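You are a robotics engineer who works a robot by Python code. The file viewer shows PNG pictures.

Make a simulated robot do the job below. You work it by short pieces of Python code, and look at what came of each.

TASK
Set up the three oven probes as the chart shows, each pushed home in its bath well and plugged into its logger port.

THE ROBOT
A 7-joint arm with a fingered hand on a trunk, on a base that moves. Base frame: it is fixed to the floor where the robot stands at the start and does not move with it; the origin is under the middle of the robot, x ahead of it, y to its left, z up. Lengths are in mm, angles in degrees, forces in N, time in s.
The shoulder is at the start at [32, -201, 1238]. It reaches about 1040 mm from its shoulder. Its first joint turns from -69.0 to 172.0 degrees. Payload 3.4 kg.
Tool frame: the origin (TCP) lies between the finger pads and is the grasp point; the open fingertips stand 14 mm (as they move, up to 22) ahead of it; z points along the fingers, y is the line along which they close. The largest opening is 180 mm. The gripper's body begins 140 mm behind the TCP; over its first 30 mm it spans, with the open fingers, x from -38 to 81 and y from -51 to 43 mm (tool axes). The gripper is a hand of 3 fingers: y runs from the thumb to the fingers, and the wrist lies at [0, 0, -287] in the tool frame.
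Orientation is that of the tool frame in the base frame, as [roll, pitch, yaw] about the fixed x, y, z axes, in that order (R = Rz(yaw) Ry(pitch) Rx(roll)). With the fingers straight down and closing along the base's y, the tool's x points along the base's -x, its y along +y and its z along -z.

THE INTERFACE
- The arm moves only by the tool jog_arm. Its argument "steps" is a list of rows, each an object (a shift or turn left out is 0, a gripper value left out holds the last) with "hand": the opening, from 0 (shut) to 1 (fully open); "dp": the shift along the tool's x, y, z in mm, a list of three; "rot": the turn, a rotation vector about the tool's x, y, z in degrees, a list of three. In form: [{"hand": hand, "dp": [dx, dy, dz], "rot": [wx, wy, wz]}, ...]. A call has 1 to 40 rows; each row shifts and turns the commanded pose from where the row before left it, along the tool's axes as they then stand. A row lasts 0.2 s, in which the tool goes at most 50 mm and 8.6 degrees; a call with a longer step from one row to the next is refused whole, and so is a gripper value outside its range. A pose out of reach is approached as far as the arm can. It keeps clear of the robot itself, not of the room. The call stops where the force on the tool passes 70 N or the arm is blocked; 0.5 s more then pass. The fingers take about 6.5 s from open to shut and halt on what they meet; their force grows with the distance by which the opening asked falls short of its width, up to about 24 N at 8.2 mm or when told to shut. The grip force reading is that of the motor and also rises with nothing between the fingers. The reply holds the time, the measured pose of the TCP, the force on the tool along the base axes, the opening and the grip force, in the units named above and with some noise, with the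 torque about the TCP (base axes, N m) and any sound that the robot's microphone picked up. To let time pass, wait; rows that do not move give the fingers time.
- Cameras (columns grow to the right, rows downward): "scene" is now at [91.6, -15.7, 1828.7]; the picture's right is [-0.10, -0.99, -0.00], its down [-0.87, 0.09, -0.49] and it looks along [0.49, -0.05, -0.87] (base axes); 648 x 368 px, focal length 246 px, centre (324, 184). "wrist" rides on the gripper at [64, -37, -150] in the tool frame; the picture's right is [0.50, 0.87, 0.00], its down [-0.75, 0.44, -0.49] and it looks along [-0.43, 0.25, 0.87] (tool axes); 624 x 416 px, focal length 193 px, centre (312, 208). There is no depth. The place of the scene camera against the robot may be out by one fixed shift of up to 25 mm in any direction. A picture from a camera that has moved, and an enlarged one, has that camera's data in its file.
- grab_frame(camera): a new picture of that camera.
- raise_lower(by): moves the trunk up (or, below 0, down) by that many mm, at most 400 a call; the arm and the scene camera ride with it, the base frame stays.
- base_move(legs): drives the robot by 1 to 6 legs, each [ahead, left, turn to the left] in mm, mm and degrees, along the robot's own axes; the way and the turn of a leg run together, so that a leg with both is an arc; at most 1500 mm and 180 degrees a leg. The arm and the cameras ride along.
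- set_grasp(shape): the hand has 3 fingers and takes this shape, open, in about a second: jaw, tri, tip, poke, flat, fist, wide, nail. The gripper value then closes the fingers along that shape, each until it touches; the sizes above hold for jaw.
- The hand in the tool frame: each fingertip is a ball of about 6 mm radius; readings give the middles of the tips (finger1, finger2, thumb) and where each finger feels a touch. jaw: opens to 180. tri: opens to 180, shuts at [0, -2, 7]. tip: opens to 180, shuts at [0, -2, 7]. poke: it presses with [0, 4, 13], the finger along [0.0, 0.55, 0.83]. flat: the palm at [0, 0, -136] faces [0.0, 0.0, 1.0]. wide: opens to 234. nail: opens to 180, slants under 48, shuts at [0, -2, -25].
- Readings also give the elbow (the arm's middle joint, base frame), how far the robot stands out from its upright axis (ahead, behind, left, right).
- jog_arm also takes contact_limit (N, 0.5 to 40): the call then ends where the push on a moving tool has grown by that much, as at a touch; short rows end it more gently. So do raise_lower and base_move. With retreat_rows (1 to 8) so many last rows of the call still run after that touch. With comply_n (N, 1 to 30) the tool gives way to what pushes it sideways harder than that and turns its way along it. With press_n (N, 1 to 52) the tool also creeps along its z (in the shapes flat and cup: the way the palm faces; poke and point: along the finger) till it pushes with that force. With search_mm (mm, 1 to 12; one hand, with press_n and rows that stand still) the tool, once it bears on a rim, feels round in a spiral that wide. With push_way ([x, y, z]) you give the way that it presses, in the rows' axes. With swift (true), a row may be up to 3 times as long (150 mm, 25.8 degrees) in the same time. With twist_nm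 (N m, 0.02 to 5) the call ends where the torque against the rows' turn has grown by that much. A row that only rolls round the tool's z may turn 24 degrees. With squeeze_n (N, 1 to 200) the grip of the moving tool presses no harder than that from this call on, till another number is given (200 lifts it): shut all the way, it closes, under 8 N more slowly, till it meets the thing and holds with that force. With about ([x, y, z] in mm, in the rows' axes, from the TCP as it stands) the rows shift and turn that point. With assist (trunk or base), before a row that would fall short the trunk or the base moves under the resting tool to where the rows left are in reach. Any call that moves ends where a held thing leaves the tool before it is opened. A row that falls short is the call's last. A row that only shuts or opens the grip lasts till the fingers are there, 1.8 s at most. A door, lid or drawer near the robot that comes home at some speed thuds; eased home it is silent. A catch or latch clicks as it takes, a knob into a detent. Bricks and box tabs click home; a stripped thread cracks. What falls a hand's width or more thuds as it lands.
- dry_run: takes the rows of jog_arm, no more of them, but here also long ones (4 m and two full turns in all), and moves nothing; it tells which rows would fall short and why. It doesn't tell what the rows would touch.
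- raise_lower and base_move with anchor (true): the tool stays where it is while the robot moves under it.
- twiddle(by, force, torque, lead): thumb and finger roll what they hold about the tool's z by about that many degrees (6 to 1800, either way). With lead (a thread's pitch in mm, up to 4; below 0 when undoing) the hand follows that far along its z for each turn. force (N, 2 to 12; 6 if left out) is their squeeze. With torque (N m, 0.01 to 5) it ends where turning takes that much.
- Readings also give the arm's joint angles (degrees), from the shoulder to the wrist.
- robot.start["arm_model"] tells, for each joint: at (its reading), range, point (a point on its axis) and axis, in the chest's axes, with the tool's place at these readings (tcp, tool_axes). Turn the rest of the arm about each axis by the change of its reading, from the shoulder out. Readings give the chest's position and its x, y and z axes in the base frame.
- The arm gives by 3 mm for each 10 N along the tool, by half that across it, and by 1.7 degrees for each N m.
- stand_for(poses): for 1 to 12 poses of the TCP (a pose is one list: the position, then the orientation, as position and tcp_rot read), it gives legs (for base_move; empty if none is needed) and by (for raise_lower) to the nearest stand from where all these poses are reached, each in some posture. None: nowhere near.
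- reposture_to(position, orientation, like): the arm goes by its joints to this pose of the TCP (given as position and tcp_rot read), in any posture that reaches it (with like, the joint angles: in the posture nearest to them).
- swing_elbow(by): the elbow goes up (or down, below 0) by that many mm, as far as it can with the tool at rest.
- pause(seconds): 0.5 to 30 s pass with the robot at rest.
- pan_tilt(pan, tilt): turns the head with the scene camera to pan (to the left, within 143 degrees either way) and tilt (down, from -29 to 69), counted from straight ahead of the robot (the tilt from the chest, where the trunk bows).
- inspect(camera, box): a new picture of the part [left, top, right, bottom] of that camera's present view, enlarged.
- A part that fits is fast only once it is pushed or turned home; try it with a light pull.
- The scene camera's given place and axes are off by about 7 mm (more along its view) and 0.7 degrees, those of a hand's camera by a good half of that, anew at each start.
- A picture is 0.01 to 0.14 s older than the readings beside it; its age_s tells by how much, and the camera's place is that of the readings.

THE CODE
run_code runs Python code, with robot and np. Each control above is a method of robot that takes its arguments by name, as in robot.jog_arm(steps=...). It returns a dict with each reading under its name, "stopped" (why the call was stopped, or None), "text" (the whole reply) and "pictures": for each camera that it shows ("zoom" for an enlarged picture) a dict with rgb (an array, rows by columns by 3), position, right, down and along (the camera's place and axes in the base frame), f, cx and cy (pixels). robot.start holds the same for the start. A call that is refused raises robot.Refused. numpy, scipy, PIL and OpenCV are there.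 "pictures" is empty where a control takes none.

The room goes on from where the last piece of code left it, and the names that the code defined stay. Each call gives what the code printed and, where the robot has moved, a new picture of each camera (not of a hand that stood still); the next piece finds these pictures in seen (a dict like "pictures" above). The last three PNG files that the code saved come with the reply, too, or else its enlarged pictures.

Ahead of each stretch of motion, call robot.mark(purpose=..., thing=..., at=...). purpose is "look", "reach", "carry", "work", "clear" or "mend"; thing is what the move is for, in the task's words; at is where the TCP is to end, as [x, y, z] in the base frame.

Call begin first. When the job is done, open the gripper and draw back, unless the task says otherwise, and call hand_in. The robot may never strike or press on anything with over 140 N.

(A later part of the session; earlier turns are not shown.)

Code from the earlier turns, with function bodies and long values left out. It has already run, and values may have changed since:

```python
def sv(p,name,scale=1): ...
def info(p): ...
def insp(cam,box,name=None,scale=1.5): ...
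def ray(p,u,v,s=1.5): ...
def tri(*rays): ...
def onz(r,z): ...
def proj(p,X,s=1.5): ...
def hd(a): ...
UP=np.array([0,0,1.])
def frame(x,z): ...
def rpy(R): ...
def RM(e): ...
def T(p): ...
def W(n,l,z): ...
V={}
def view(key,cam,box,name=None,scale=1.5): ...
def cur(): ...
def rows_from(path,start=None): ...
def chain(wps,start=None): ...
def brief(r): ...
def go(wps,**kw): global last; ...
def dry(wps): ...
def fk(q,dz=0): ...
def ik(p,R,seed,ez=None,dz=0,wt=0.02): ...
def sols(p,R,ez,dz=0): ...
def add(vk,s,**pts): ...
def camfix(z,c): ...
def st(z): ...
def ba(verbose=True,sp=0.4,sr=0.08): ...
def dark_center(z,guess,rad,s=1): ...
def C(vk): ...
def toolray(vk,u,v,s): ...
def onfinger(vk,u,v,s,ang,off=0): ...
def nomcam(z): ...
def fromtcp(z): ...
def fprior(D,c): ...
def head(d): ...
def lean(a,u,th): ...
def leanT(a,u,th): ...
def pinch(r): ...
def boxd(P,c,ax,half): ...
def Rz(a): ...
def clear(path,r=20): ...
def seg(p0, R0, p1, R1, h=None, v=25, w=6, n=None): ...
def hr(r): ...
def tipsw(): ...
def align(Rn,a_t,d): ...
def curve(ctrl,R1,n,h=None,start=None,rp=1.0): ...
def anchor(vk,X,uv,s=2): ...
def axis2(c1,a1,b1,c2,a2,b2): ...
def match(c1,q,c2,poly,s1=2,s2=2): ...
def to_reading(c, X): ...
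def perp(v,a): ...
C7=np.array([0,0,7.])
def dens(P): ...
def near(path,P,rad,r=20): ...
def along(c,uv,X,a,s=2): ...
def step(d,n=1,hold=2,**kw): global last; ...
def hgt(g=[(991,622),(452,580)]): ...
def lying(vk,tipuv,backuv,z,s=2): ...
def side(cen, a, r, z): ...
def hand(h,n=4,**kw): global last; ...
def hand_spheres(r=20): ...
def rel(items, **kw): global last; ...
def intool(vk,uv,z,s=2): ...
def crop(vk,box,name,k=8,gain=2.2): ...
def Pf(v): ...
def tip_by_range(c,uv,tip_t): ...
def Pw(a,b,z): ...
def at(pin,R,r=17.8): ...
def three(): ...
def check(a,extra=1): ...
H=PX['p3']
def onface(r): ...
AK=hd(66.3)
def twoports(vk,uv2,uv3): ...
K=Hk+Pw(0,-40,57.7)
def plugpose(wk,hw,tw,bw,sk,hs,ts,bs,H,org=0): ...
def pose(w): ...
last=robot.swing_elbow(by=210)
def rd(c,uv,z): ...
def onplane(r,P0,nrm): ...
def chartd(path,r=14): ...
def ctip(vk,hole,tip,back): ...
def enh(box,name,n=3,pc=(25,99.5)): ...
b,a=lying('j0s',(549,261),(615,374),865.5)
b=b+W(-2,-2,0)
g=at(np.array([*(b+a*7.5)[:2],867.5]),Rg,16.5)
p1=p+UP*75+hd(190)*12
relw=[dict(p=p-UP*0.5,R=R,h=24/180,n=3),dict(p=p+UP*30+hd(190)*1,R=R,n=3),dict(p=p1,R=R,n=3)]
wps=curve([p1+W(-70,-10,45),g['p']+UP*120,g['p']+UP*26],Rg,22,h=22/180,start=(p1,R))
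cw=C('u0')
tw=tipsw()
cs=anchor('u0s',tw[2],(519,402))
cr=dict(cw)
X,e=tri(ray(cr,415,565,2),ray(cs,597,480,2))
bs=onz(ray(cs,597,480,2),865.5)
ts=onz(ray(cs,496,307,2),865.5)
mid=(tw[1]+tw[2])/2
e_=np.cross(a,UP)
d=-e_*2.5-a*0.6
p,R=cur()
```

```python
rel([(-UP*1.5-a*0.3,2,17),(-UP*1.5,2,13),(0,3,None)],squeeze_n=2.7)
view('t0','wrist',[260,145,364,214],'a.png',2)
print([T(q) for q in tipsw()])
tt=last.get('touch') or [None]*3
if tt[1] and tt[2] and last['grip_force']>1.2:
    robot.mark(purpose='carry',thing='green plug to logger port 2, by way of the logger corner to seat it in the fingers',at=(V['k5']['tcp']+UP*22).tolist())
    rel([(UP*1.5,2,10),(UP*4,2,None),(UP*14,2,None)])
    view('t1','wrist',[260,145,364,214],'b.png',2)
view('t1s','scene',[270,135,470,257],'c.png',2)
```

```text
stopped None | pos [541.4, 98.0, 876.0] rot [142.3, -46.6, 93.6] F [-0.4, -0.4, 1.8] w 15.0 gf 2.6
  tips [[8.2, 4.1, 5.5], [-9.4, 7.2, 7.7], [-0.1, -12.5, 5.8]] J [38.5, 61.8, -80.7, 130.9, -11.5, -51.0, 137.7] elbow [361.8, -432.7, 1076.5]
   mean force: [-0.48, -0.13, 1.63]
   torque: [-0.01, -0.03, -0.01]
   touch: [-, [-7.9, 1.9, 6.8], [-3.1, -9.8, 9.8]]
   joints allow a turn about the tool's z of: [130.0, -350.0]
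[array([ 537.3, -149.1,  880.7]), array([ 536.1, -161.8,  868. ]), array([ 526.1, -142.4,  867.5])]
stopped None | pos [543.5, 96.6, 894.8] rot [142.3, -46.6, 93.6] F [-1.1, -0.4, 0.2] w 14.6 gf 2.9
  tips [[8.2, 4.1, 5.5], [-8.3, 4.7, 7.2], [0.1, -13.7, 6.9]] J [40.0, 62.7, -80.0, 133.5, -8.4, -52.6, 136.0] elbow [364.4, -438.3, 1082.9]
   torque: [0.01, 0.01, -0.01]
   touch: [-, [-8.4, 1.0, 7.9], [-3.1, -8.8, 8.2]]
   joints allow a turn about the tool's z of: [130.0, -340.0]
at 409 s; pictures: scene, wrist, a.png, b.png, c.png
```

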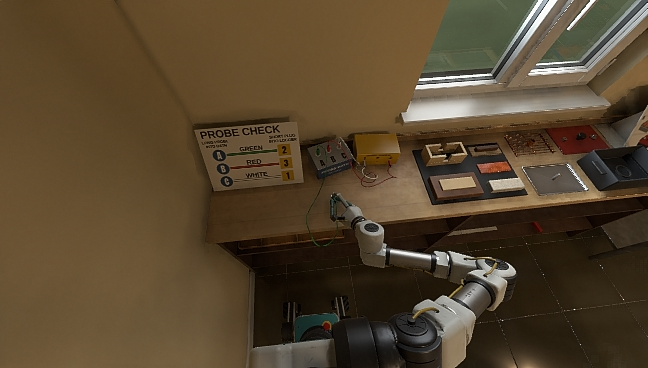

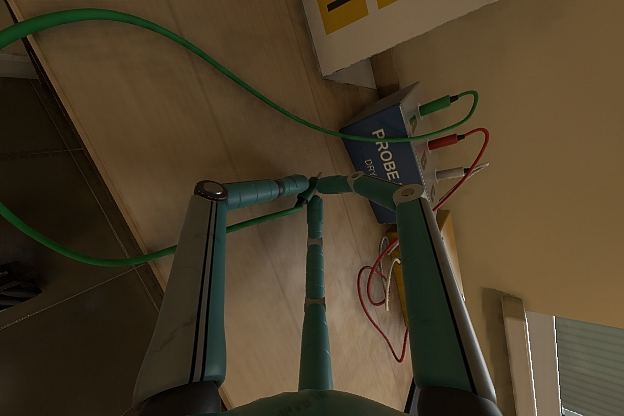

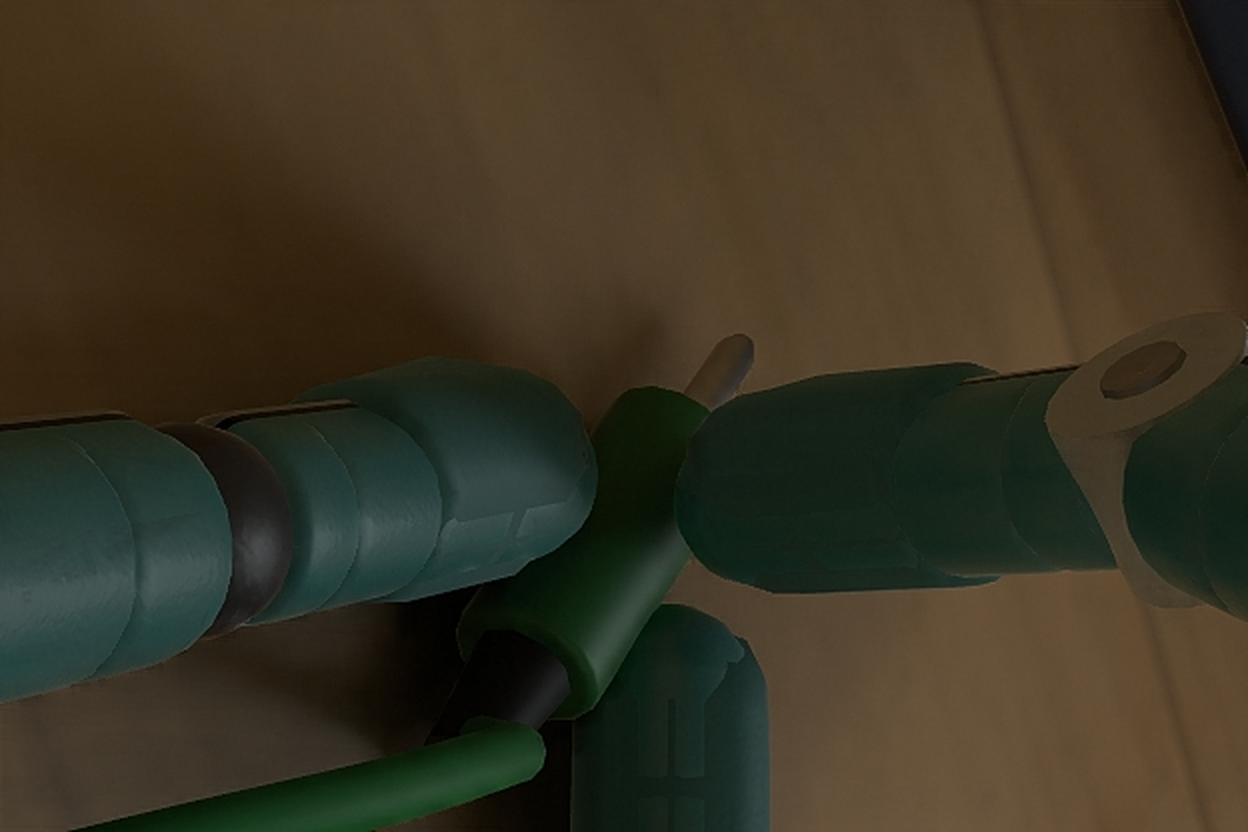

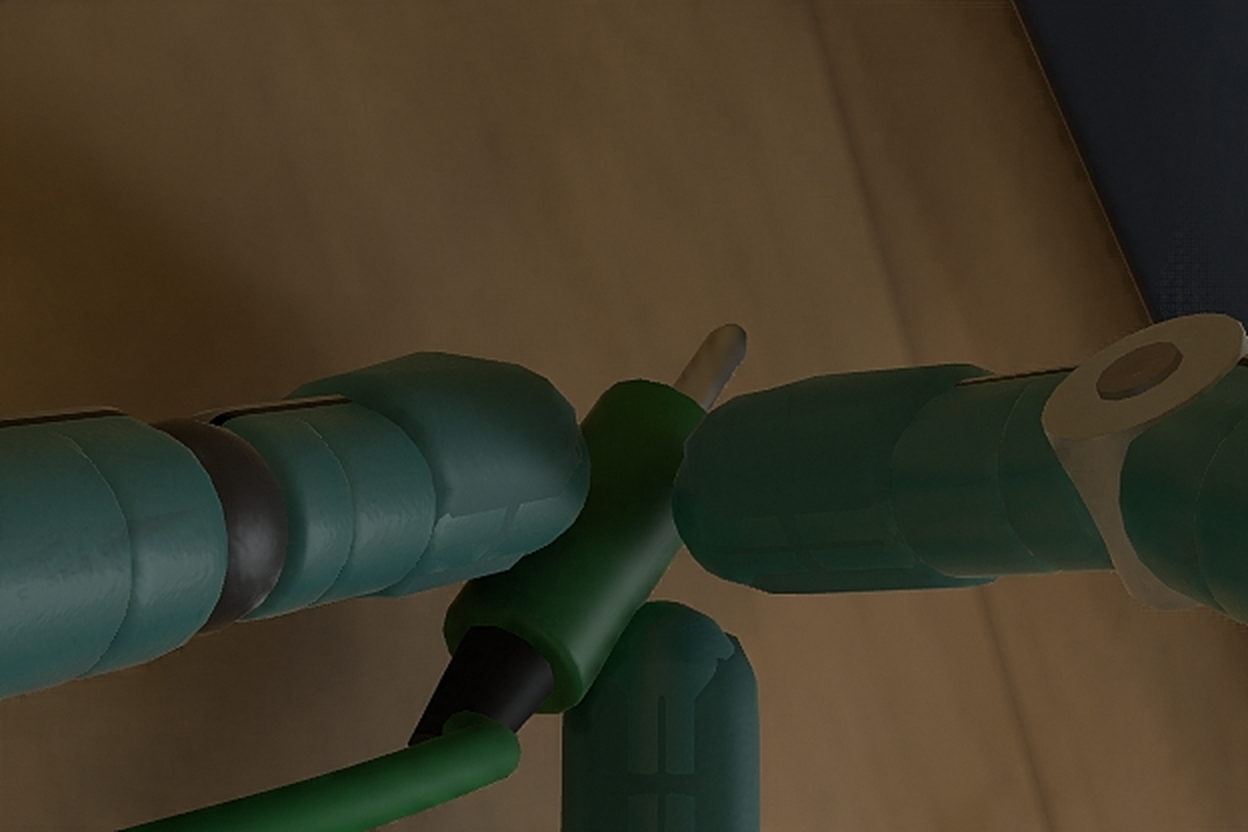

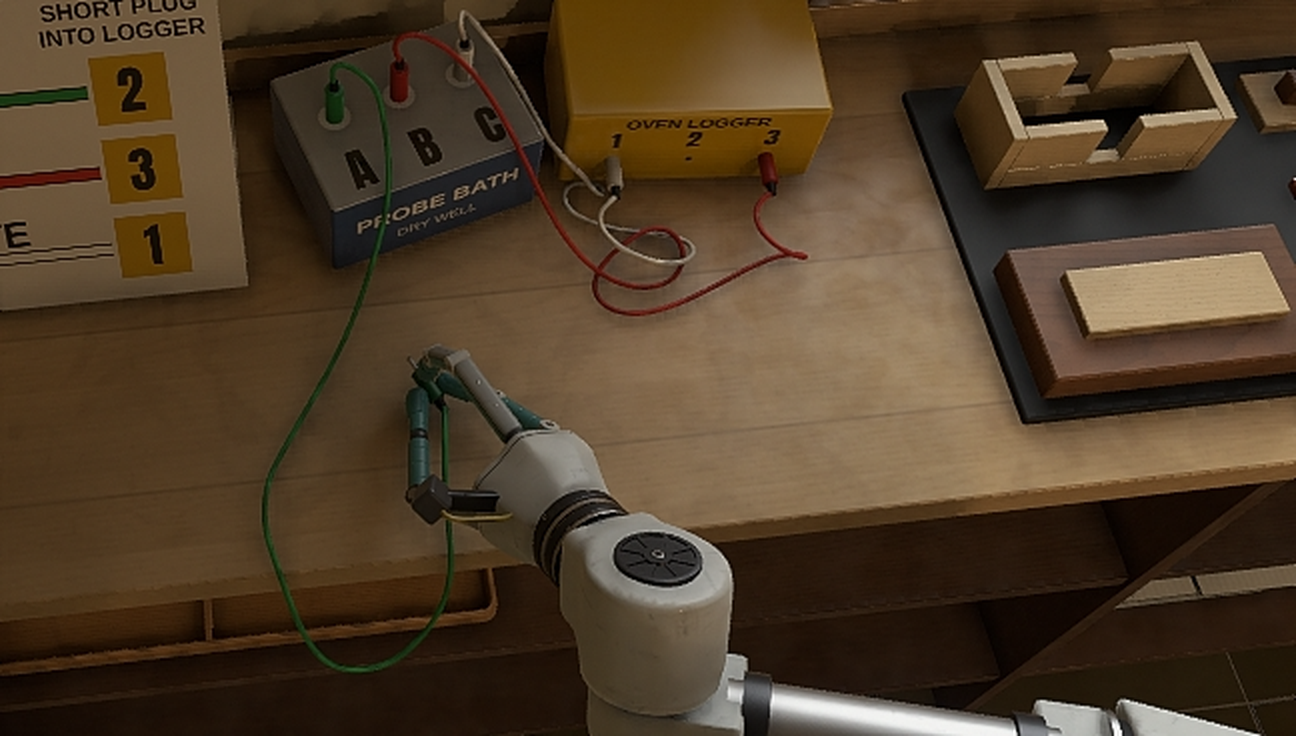

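```python
tip_t=intool('t0',(747,339),865.5);bk_t=intool('t0',(527,660),865.5);print(tip_t,bk_t)
p,R=cur();pk=V['k5']['tcp']+UP*22+Pw(0.5,0.5,0);Rk=leanT(hd(65),UP,57)
wps=curve([p+W(10,-80,70),pk-AK*70+UP*15,pk],Rk,22)
cl=clear(chain(wps),r=13);print(cl)
for w in wps[-9:]: print(Pf(w['p']+w['R']@tip_t-K),end=' ')
txt=robot.dry_run(steps=rows_from(chain(wps)))['text'];print(txt)
if txt.startswith('every') and cl['logger'][0]>8:
    go(wps)
    view('m0','wrist',[260,145,364,214],'a.png',2)
    view('m0s','scene',[378,132,432,163],'b.png',2)
    for q in tipsw(): print(Pf(q-K))
```

```text
[10.1  3.  34.7] [-9.9 -5.4  1.5]
{'table': (24.8, 0, 30), 'bath': (115.0, 0, 0), 'logger': (14.3, 21, 30), 'wall': (115.6, 21, 0), 'chart': (117.9, 0, 31)}
[-44.3  58.2  18.4] [-31.9  42.5  20. ] [-20.4  30.4  20.9] [-10.1  21.8  21.2] [-1.1 16.8 20.9] [ 6.6 14.9 20.2] [12.9 15.6 19.3] [17.9 18.  18.2] [21.7 21.4 17.1] every row is in reach
fingertips at the last pose, as now bent (base frame): [[841.0, -106.0, 979.0], [847.0, -117.0, 967.0], [828.0, -109.0, 966.0]]
22 rows
stopped None | pos [836.0, -116.7, 975.4] rot [142.8, -46.7, 111.4] F [0.0, 0.0, -1.3] w 11.0 gf 2.9
  tips [[5.6, 3.5, 5.5], [-8.5, 6.8, 6.7], [0.1, -12.2, 7.3]] J [70.5, 71.7, -70.2, 80.5, 123.3, -42.9, 10.0] elbow [386.4, -453.8, 1194.5]
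   torque: [-0.01, -0.01, 0.04]
   touch: [-, [-8.0, 2.0, 8.0], [-3.2, -8.3, 8.1]]
   joints allow a turn about the tool's z of: [170.0, -180.0]
[ 4.   2.2 30.3]
[ 7.4 -8.2 20.8]
[-7.4  6.4 18.8]
at 413 s; pictures: scene, wrist, a.png, b.png
```

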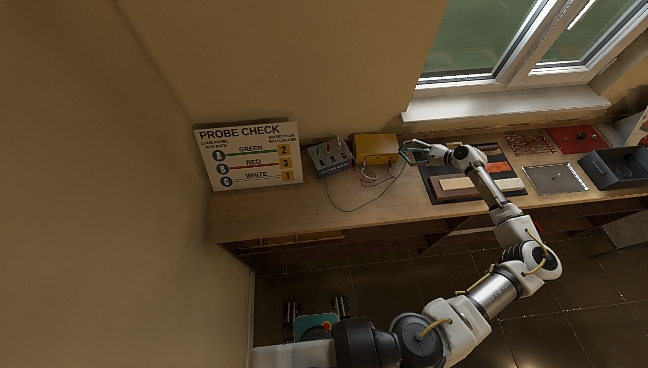

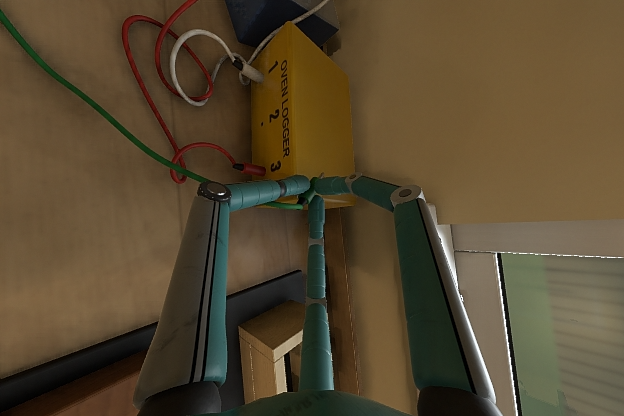

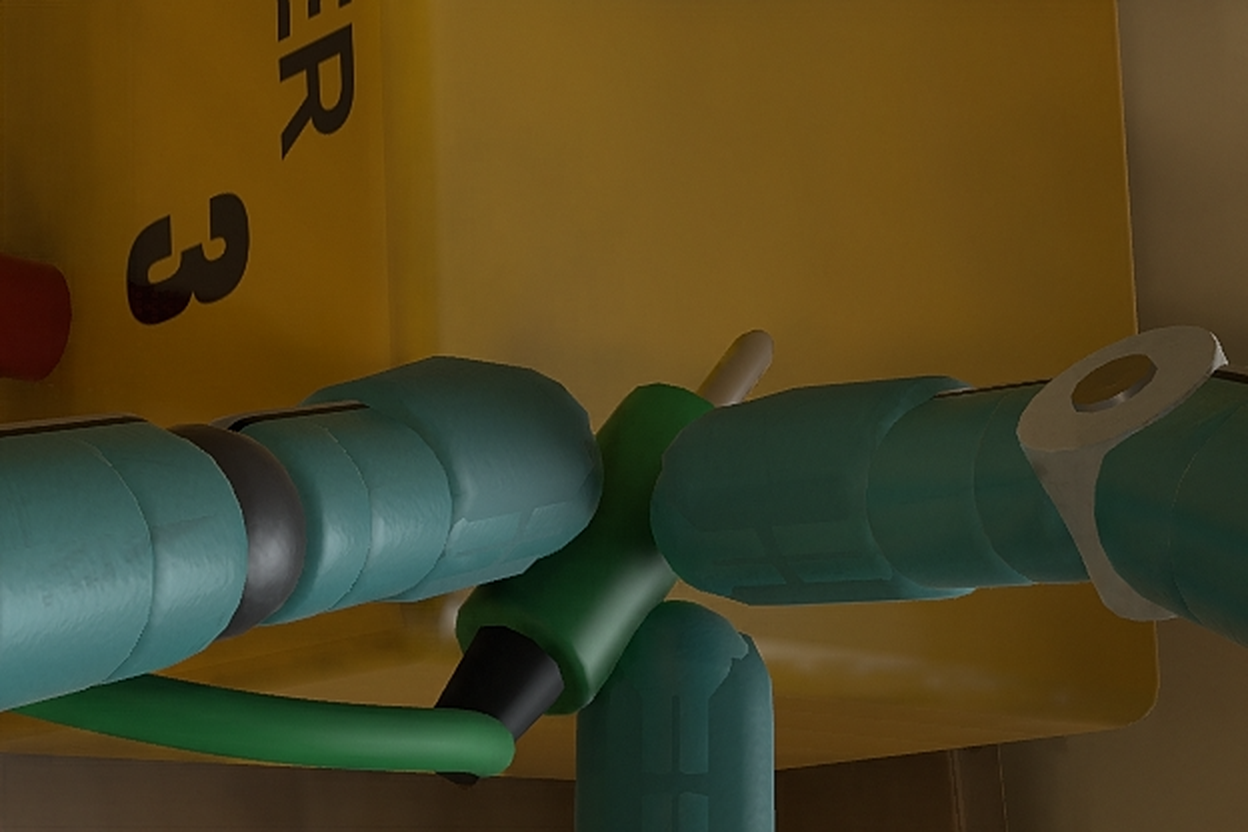

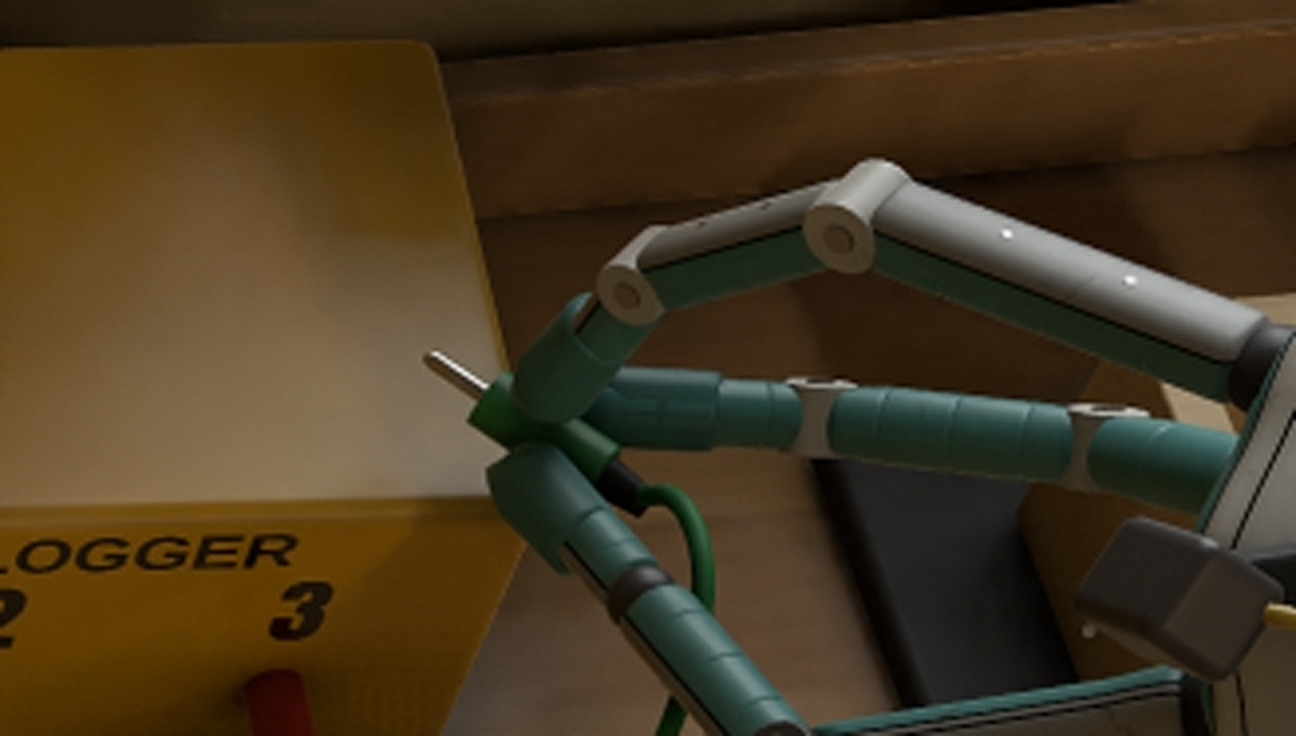

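```python
FR=np.mean([onface(ray(anchor(k,H,h),*uv,2)) for k,h,uv in [('k2',(106,289),(385,113)),('k5',(167,250),(455,70)),('k6',(108,268),(379,96))]],axis=0);print(Pf(FR-H),Pf(onface(ray(anchor('k6s',H,(229,667)),258,555,2))-H))
_=plugpose('m0',(283,158),(765,335),(524,655),'m0s',(293,565),(426,355),(603,466),FR,H+Pw(0,-40,57.7)-FR)
for k,uv in (('k5',(455,70)),('m0',(283,158))):
    c=anchor(k,FR,uv);Kk=to_reading(c,H+Pw(0,-40,57.7));print(k,Pf(V[k]['tcp']+V[k]['R']@C7-Kk))
_=plugpose('k5',(167,250),(815,375),(582,648),'k5s',(229,665),(402,384),(580,518),H,Pw(0,-40,57.7))
```

```text
[-0.   5.4 40.2] [-0.   5.2 40.7]
tip [21.9 25.4 18.2] [0.1, 0.1] back [-4.3 -3.5 16.5] [0.8, 0.8] len 39.0 head 69.1 pitch 2.4
in tool [11.5  3.8 33.2] [-9.5 -5.   1.6] at z=6.5 [-6.3 -3.7  6.5]
Hk [ 1.6 -0.5  2.4] [array([ 4.9,  5.3, 28.8]), array([ 8.3, -5.1, 19.3]), array([-6.5,  9.5, 17.4])]
k5 [2.5 2.2 1.9]
m0 [ 3.   3.9 22.6]
tip [23.7 20.1  1.1] [0.6, 0.6] back [-5.9 -6.1  2.6] [0.3, 0.3] len 39.6 head 62.9 pitch -2.2
in tool [-5.5 -0.1 42.2] [-22.5 -11.6   8.3] at z=6.5 [-23.4 -12.2   6.5]
Hk [ 2.2 -0.1  0.4] [array([ 4.3,  4.9, 30.8]), array([ 7.6, -5.5, 21.2]), array([-7.1,  9.1, 19.3])]
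at 413 s; pictures: none, as the robot has not moved
```

```python
rel([(Pw(-0.4,-1.3,-12),4,None),(-UP*4.5,3,None),(0,2,None)])
if last['mean force'][2]>0.8:
    rel([(-UP*4.8,3,None),(0,2,None)],squeeze_n=1.3)
for q in tipsw(): print(Pf(q-K))
view('m1','wrist',[260,145,364,214],'a.png',2)
view('m1s','scene',[378,132,432,163],'b.png',2)
```

```text
stopped None | pos [838.0, -117.8, 960.4] rot [142.6, -46.8, 111.3] F [-0.3, 0.2, 3.4] w 11.0 gf 2.5
  tips [[6.1, 3.6, 5.8], [-8.3, 7.6, 6.8], [-0.2, -11.2, 7.0]] J [68.7, 70.9, -69.7, 79.0, 124.4, -42.3, 7.8] elbow [391.9, -452.3, 1191.5]
   mean force: [-0.77, 0.06, 3.7]
   torque: [0.01, -0.03, -0.02]
   touch: [[1.6, 1.8, 8.9], [-6.5, 3.3, 7.0], [-2.4, -7.0, 6.5]]
   joints allow a turn about the tool's z of: [180.0, -180.0]
stopped None | pos [838.0, -120.0, 956.1] rot [142.5, -46.9, 111.5] F [-0.4, -1.5, 5.3] w 9.0 gf 0.9
  tips [[9.5, 5.0, 6.5], [-8.9, 7.7, 8.4], [0.2, -11.0, 8.3]] J [68.1, 70.8, -69.4, 78.7, 124.9, -42.1, 7.0] elbow [392.2, -453.9, 1187.4]
   mean force: [-0.13, -1.25, 5.29]
   torque: [0.05, -0.01, 0.02]
   touch: [[6.5, 3.7, 10.1], [-6.6, 4.0, 6.9], [-1.0, -6.0, 7.1]]
   joints allow a turn about the tool's z of: [180.0, -180.0]
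[ 6.5  1.  14. ]
[  9.8 -11.7   0.7]
[-5.1  2.8 -0.4]
at 417 s; pictures: scene, wrist, a.png, b.png
```

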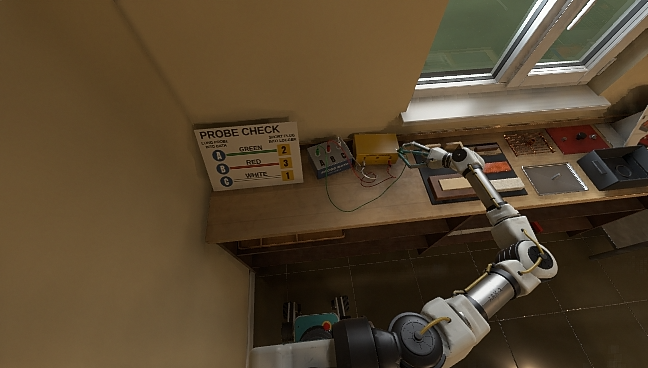

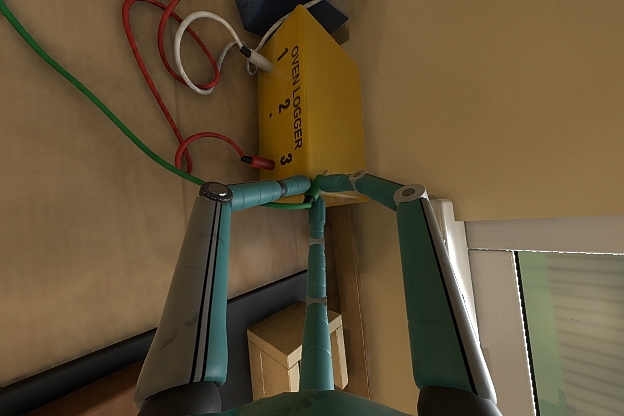

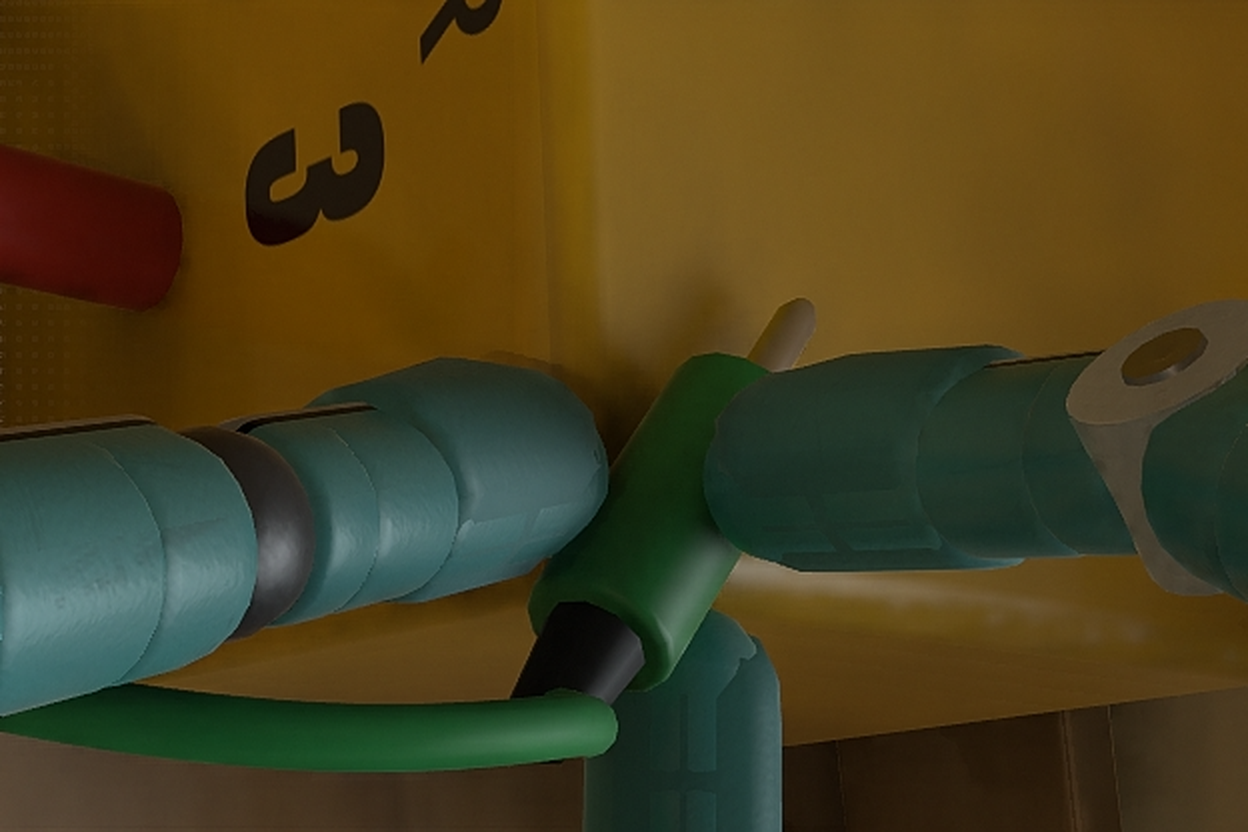

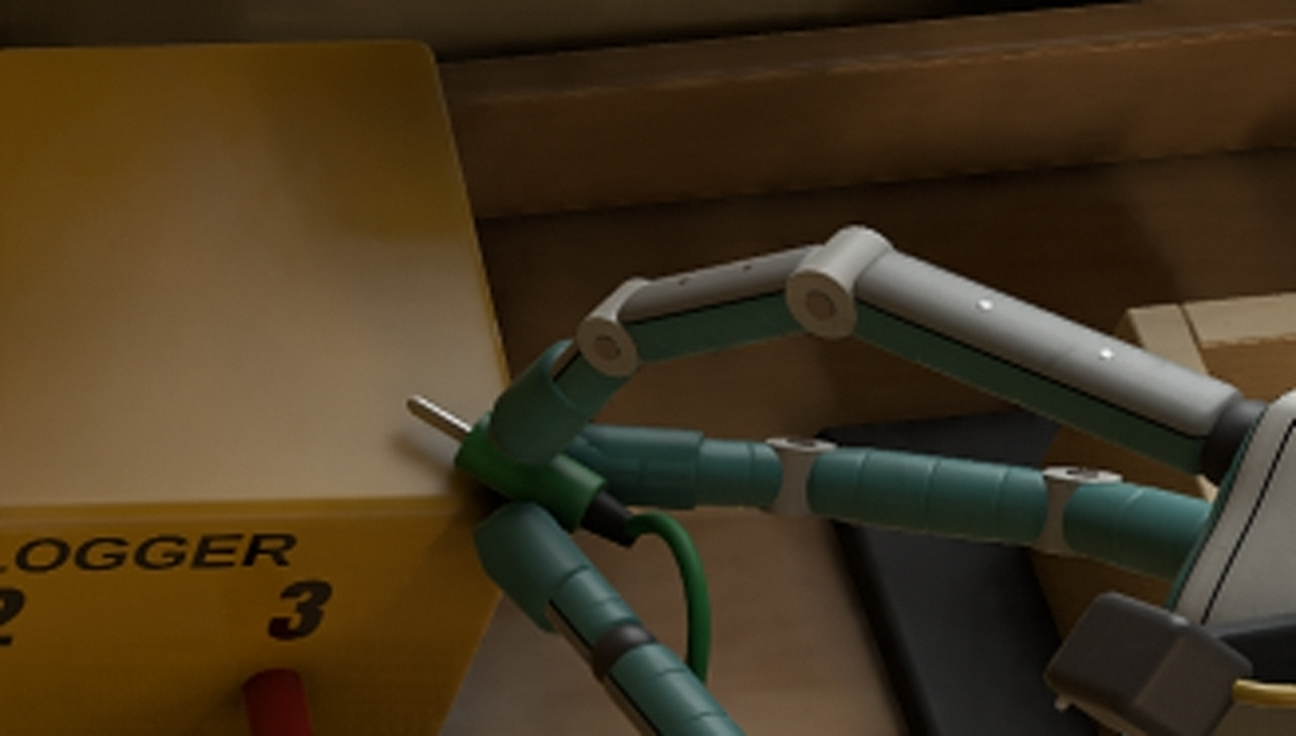

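```python
rel([(-UP*2.0,2,None),(0,2,None)])
view('m2','wrist',[260,145,364,214],'a.png',2)
view('m2s','scene',[378,132,432,163],'b.png',2)
```

```text
stopped None | pos [837.9, -120.2, 955.7] rot [142.4, -46.8, 111.5] F [-1.1, -3.1, 4.9] w 9.0 gf 0.6
  tips [[9.7, 6.0, 6.9], [-9.2, 7.6, 7.9], [0.2, -11.0, 8.3]] J [68.0, 70.8, -69.4, 78.6, 125.0, -42.0, 6.9] elbow [392.2, -453.9, 1187.4]
   mean force: [-0.9, -1.75, 5.7]
   torque: [0.02, -0.03, 0.01]
   touch: [[7.3, 4.3, 9.9], [-6.5, 3.8, 6.3], [-0.8, -5.8, 6.9]]
   joints allow a turn about the tool's z of: [190.0, -180.0]
at 418 s; pictures: scene, wrist, a.png, b.png
```

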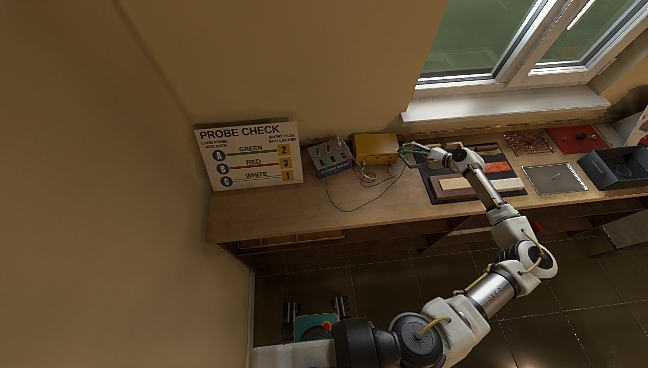

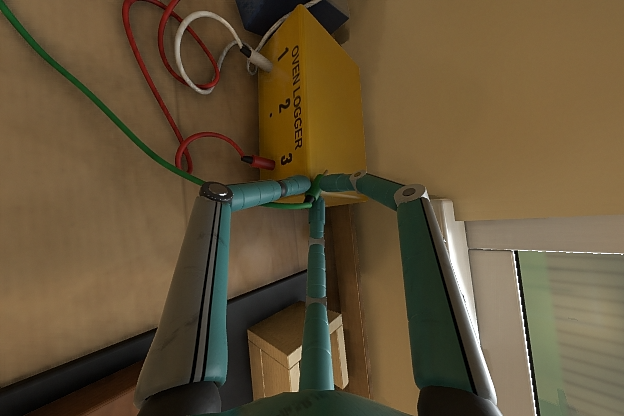

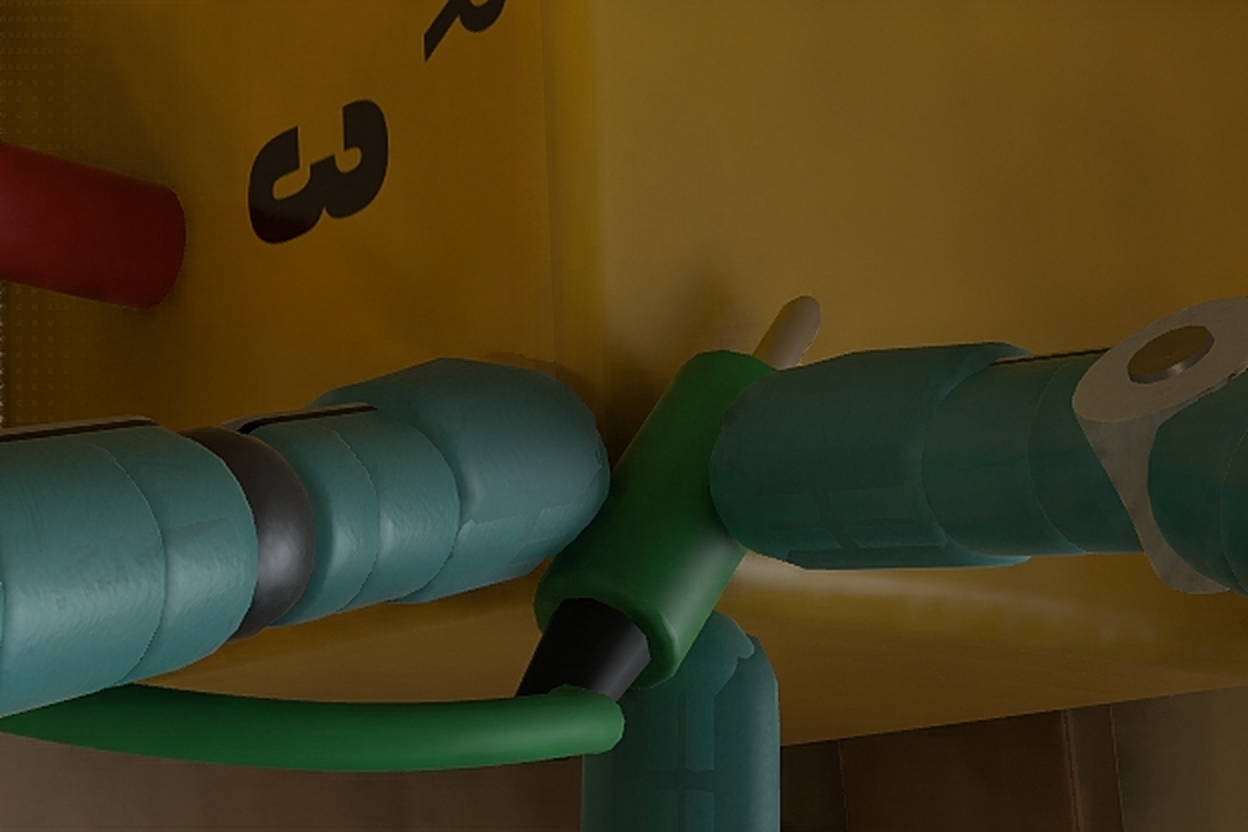

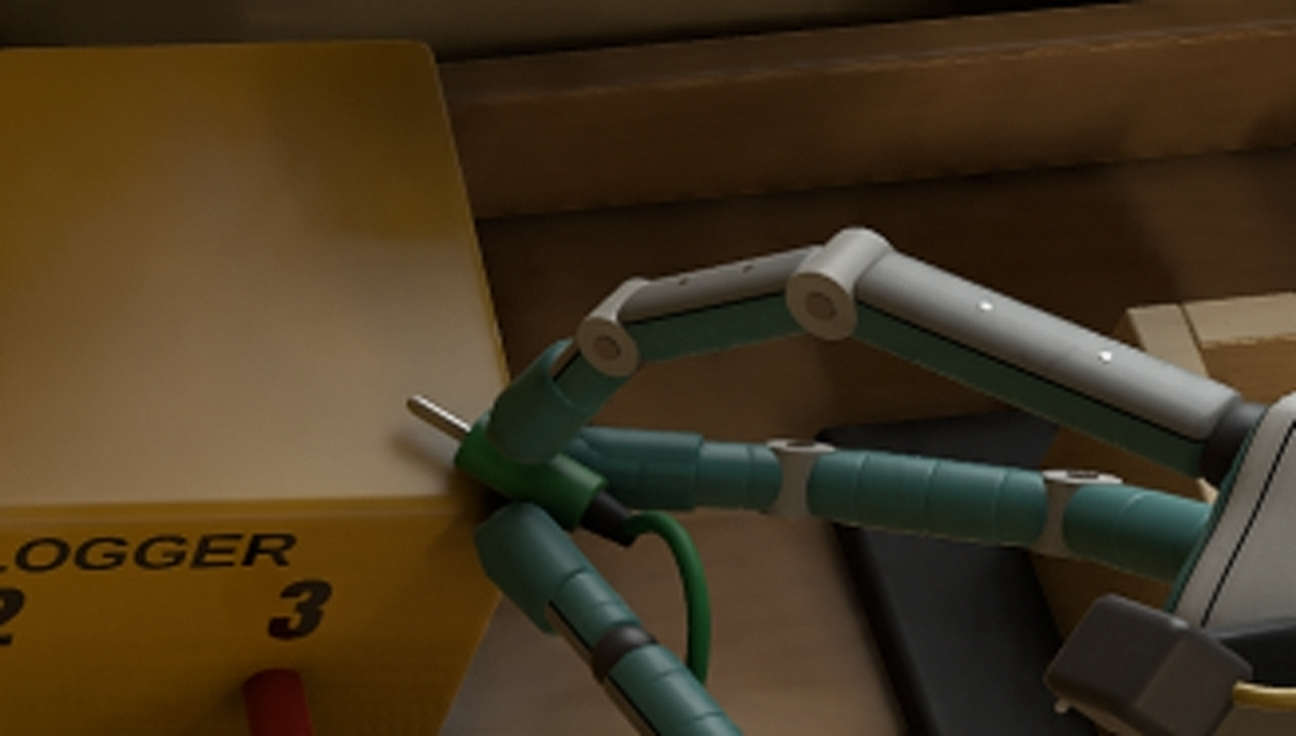

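```python
rel([(-UP*0.8-AK*0.6,1,14),(0,3,None)])
view('m3','wrist',[260,145,364,214],'a.png',2)
view('m3s','scene',[378,132,432,163],'b.png',2)
```

```text
stopped None | pos [836.6, -119.5, 953.2] rot [142.5, -46.7, 111.6] F [-0.6, -1.6, 5.3] w 13.7 gf 0.1
  tips [[13.6, 7.2, 6.3], [-10.8, 6.5, 7.6], [-0.3, -12.9, 7.4]] J [67.8, 70.8, -69.4, 78.6, 125.0, -42.0, 6.7] elbow [390.4, -451.2, 1187.3]
   mean force: [-1.21, -2.61, 4.6]
   torque: [0.06, -0.04, -0.02]
   touch: [[10.6, 6.7, 10.5], -, -]
   joints allow a turn about the tool's z of: [190.0, -180.0]
at 420 s; pictures: scene, wrist, a.png, b.png
```

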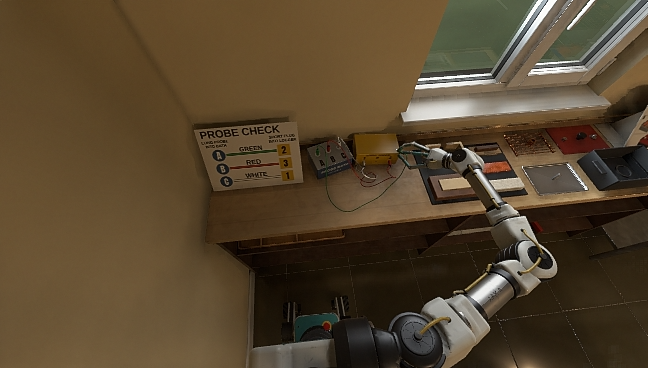

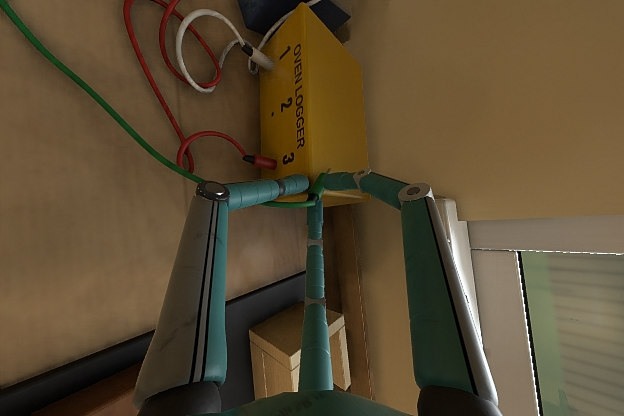

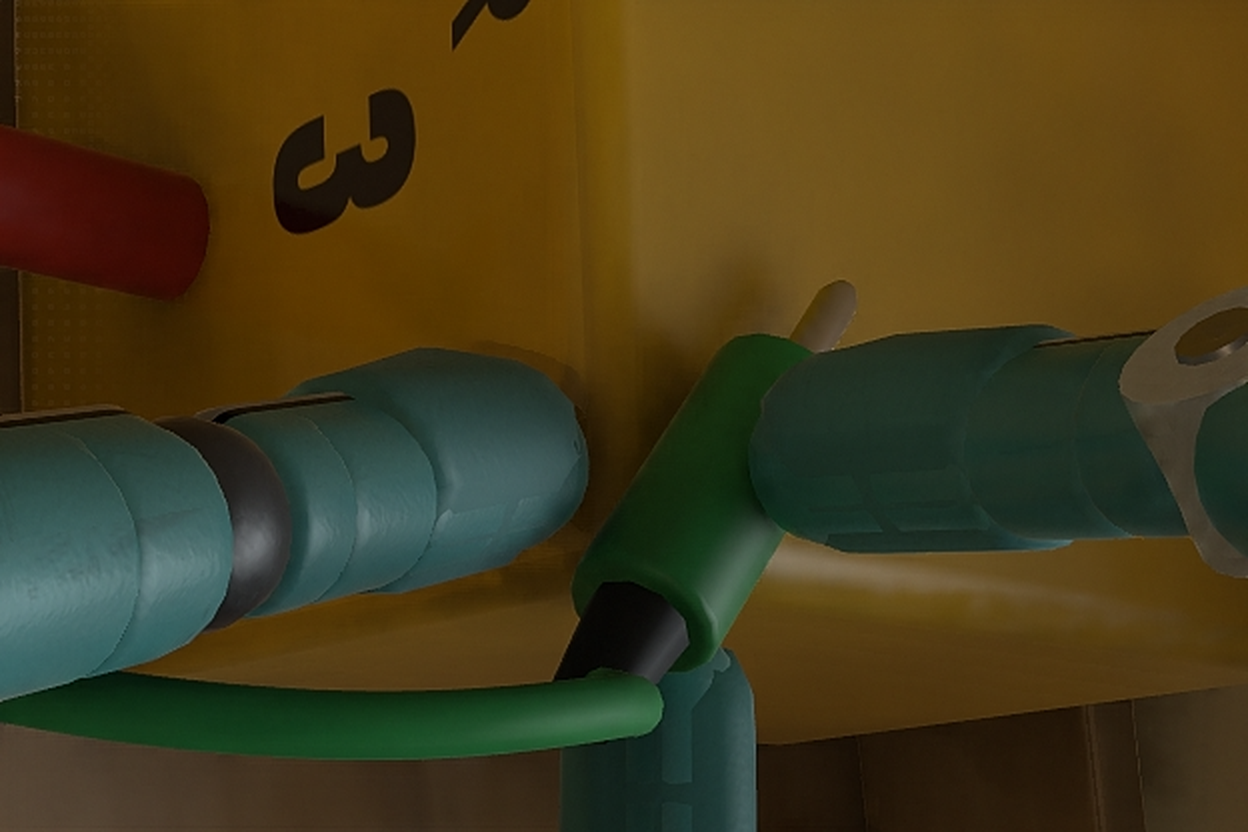

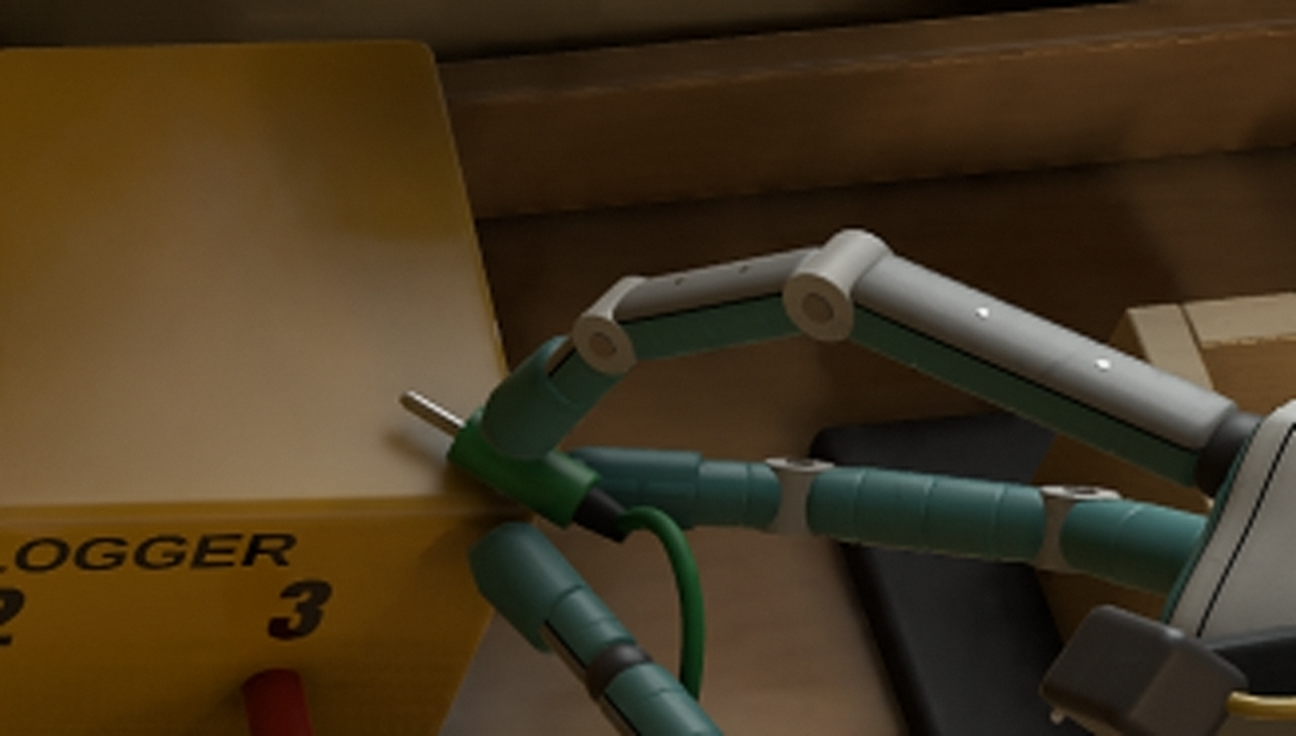

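```python
tt_,bt_,_=plugpose('m3',(453,49),(849,285),(647,607),'m3s',(293,565),(403,396),(583,503),FR,H+Pw(0,-40,57.7)-FR)
aa=(tt_-bt_)/np.linalg.norm(tt_-bt_);print([round(float((np.array(f)-bt_)@aa),1) for f in last['fingertips']])
print('red',[round(float((np.array(f)-np.array([-4.5,-3,-3]))@np.array([15.1,10,34.6])/39.05),1) for f in [[11.1,5.8,7.2],[-10.6,5,5.7],[0.7,-10.5,5.7]]])
```

```text
tip [24.2 25.4  3.1] [0.1, 0.1] back [-2.1 -4.1  3.6] [0.0, 0.0] len 39.5 head 69.5 pitch -0.7
in tool [18.4  7.6 34.2] [-1.5 -0.1  0.9] at z=6.5 [1.9 1.2 6.5]
Hk [2.4 0.1 1.3] [array([ 7.1,  6.2, 14.6]), array([ 7.4, -9.5, -4.1]), array([-8.2,  6.1, -4.5])]
[13.5, 2.3, 3.6]
red [17.3, 7.4, 7.8]
at 420 s; pictures: none, as the robot has not moved
```

```python
rel([(UP*2.0+AK*1.6,2,None),(UP*1.5+AK*0.4,2,4),(0,2,None)],squeeze_n=3.5)
view('m4','wrist',[260,145,364,214],'a.png',2)
if three():
    rel([(UP*5,3,None),(UP*6,2,None),(0,1,None)])
    view('m5','wrist',[260,145,364,214],'b.png',2)
view('m5s','scene',[378,132,432,163],'c.png',2)
```

```text
stopped None | pos [838.2, -117.5, 953.6] rot [142.6, -46.7, 111.3] F [0.7, -0.8, 1.6] w 12.6 gf 3.4
  tips [[12.3, 7.7, 6.3], [-9.1, 4.6, 6.3], [0.4, -8.7, 6.1]] J [68.1, 70.7, -69.5, 78.8, 124.5, -42.0, 7.4] elbow [391.8, -450.8, 1187.3]
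   mean force: [0.08, -0.62, 1.19]
   torque: [0.04, -0.01, 0.01]
   touch: [[8.2, 4.4, 9.0], [-4.9, 2.6, 6.4], [-0.3, -5.8, 5.7]]
   joints allow a turn about the tool's z of: [180.0, -180.0]
stopped None | pos [837.4, -115.5, 966.6] rot [142.8, -46.6, 111.3] F [-0.3, -1.2, 0.3] w 12.6 gf 3.1
  tips [[11.1, 5.8, 7.4], [-9.1, 4.6, 6.3], [0.4, -8.7, 6.1]] J [69.0, 71.1, -69.3, 79.7, 123.4, -42.6, 9.1] elbow [388.9, -452.0, 1191.2]
   torque: [0.02, 0.0, 0.01]
   touch: [[8.2, 4.2, 8.7], [-5.0, 2.6, 6.7], [0.6, -6.9, 4.9]]
   joints allow a turn about the tool's z of: [180.0, -180.0]
at 428 s; pictures: scene, wrist, a.png, b.png, c.png
```

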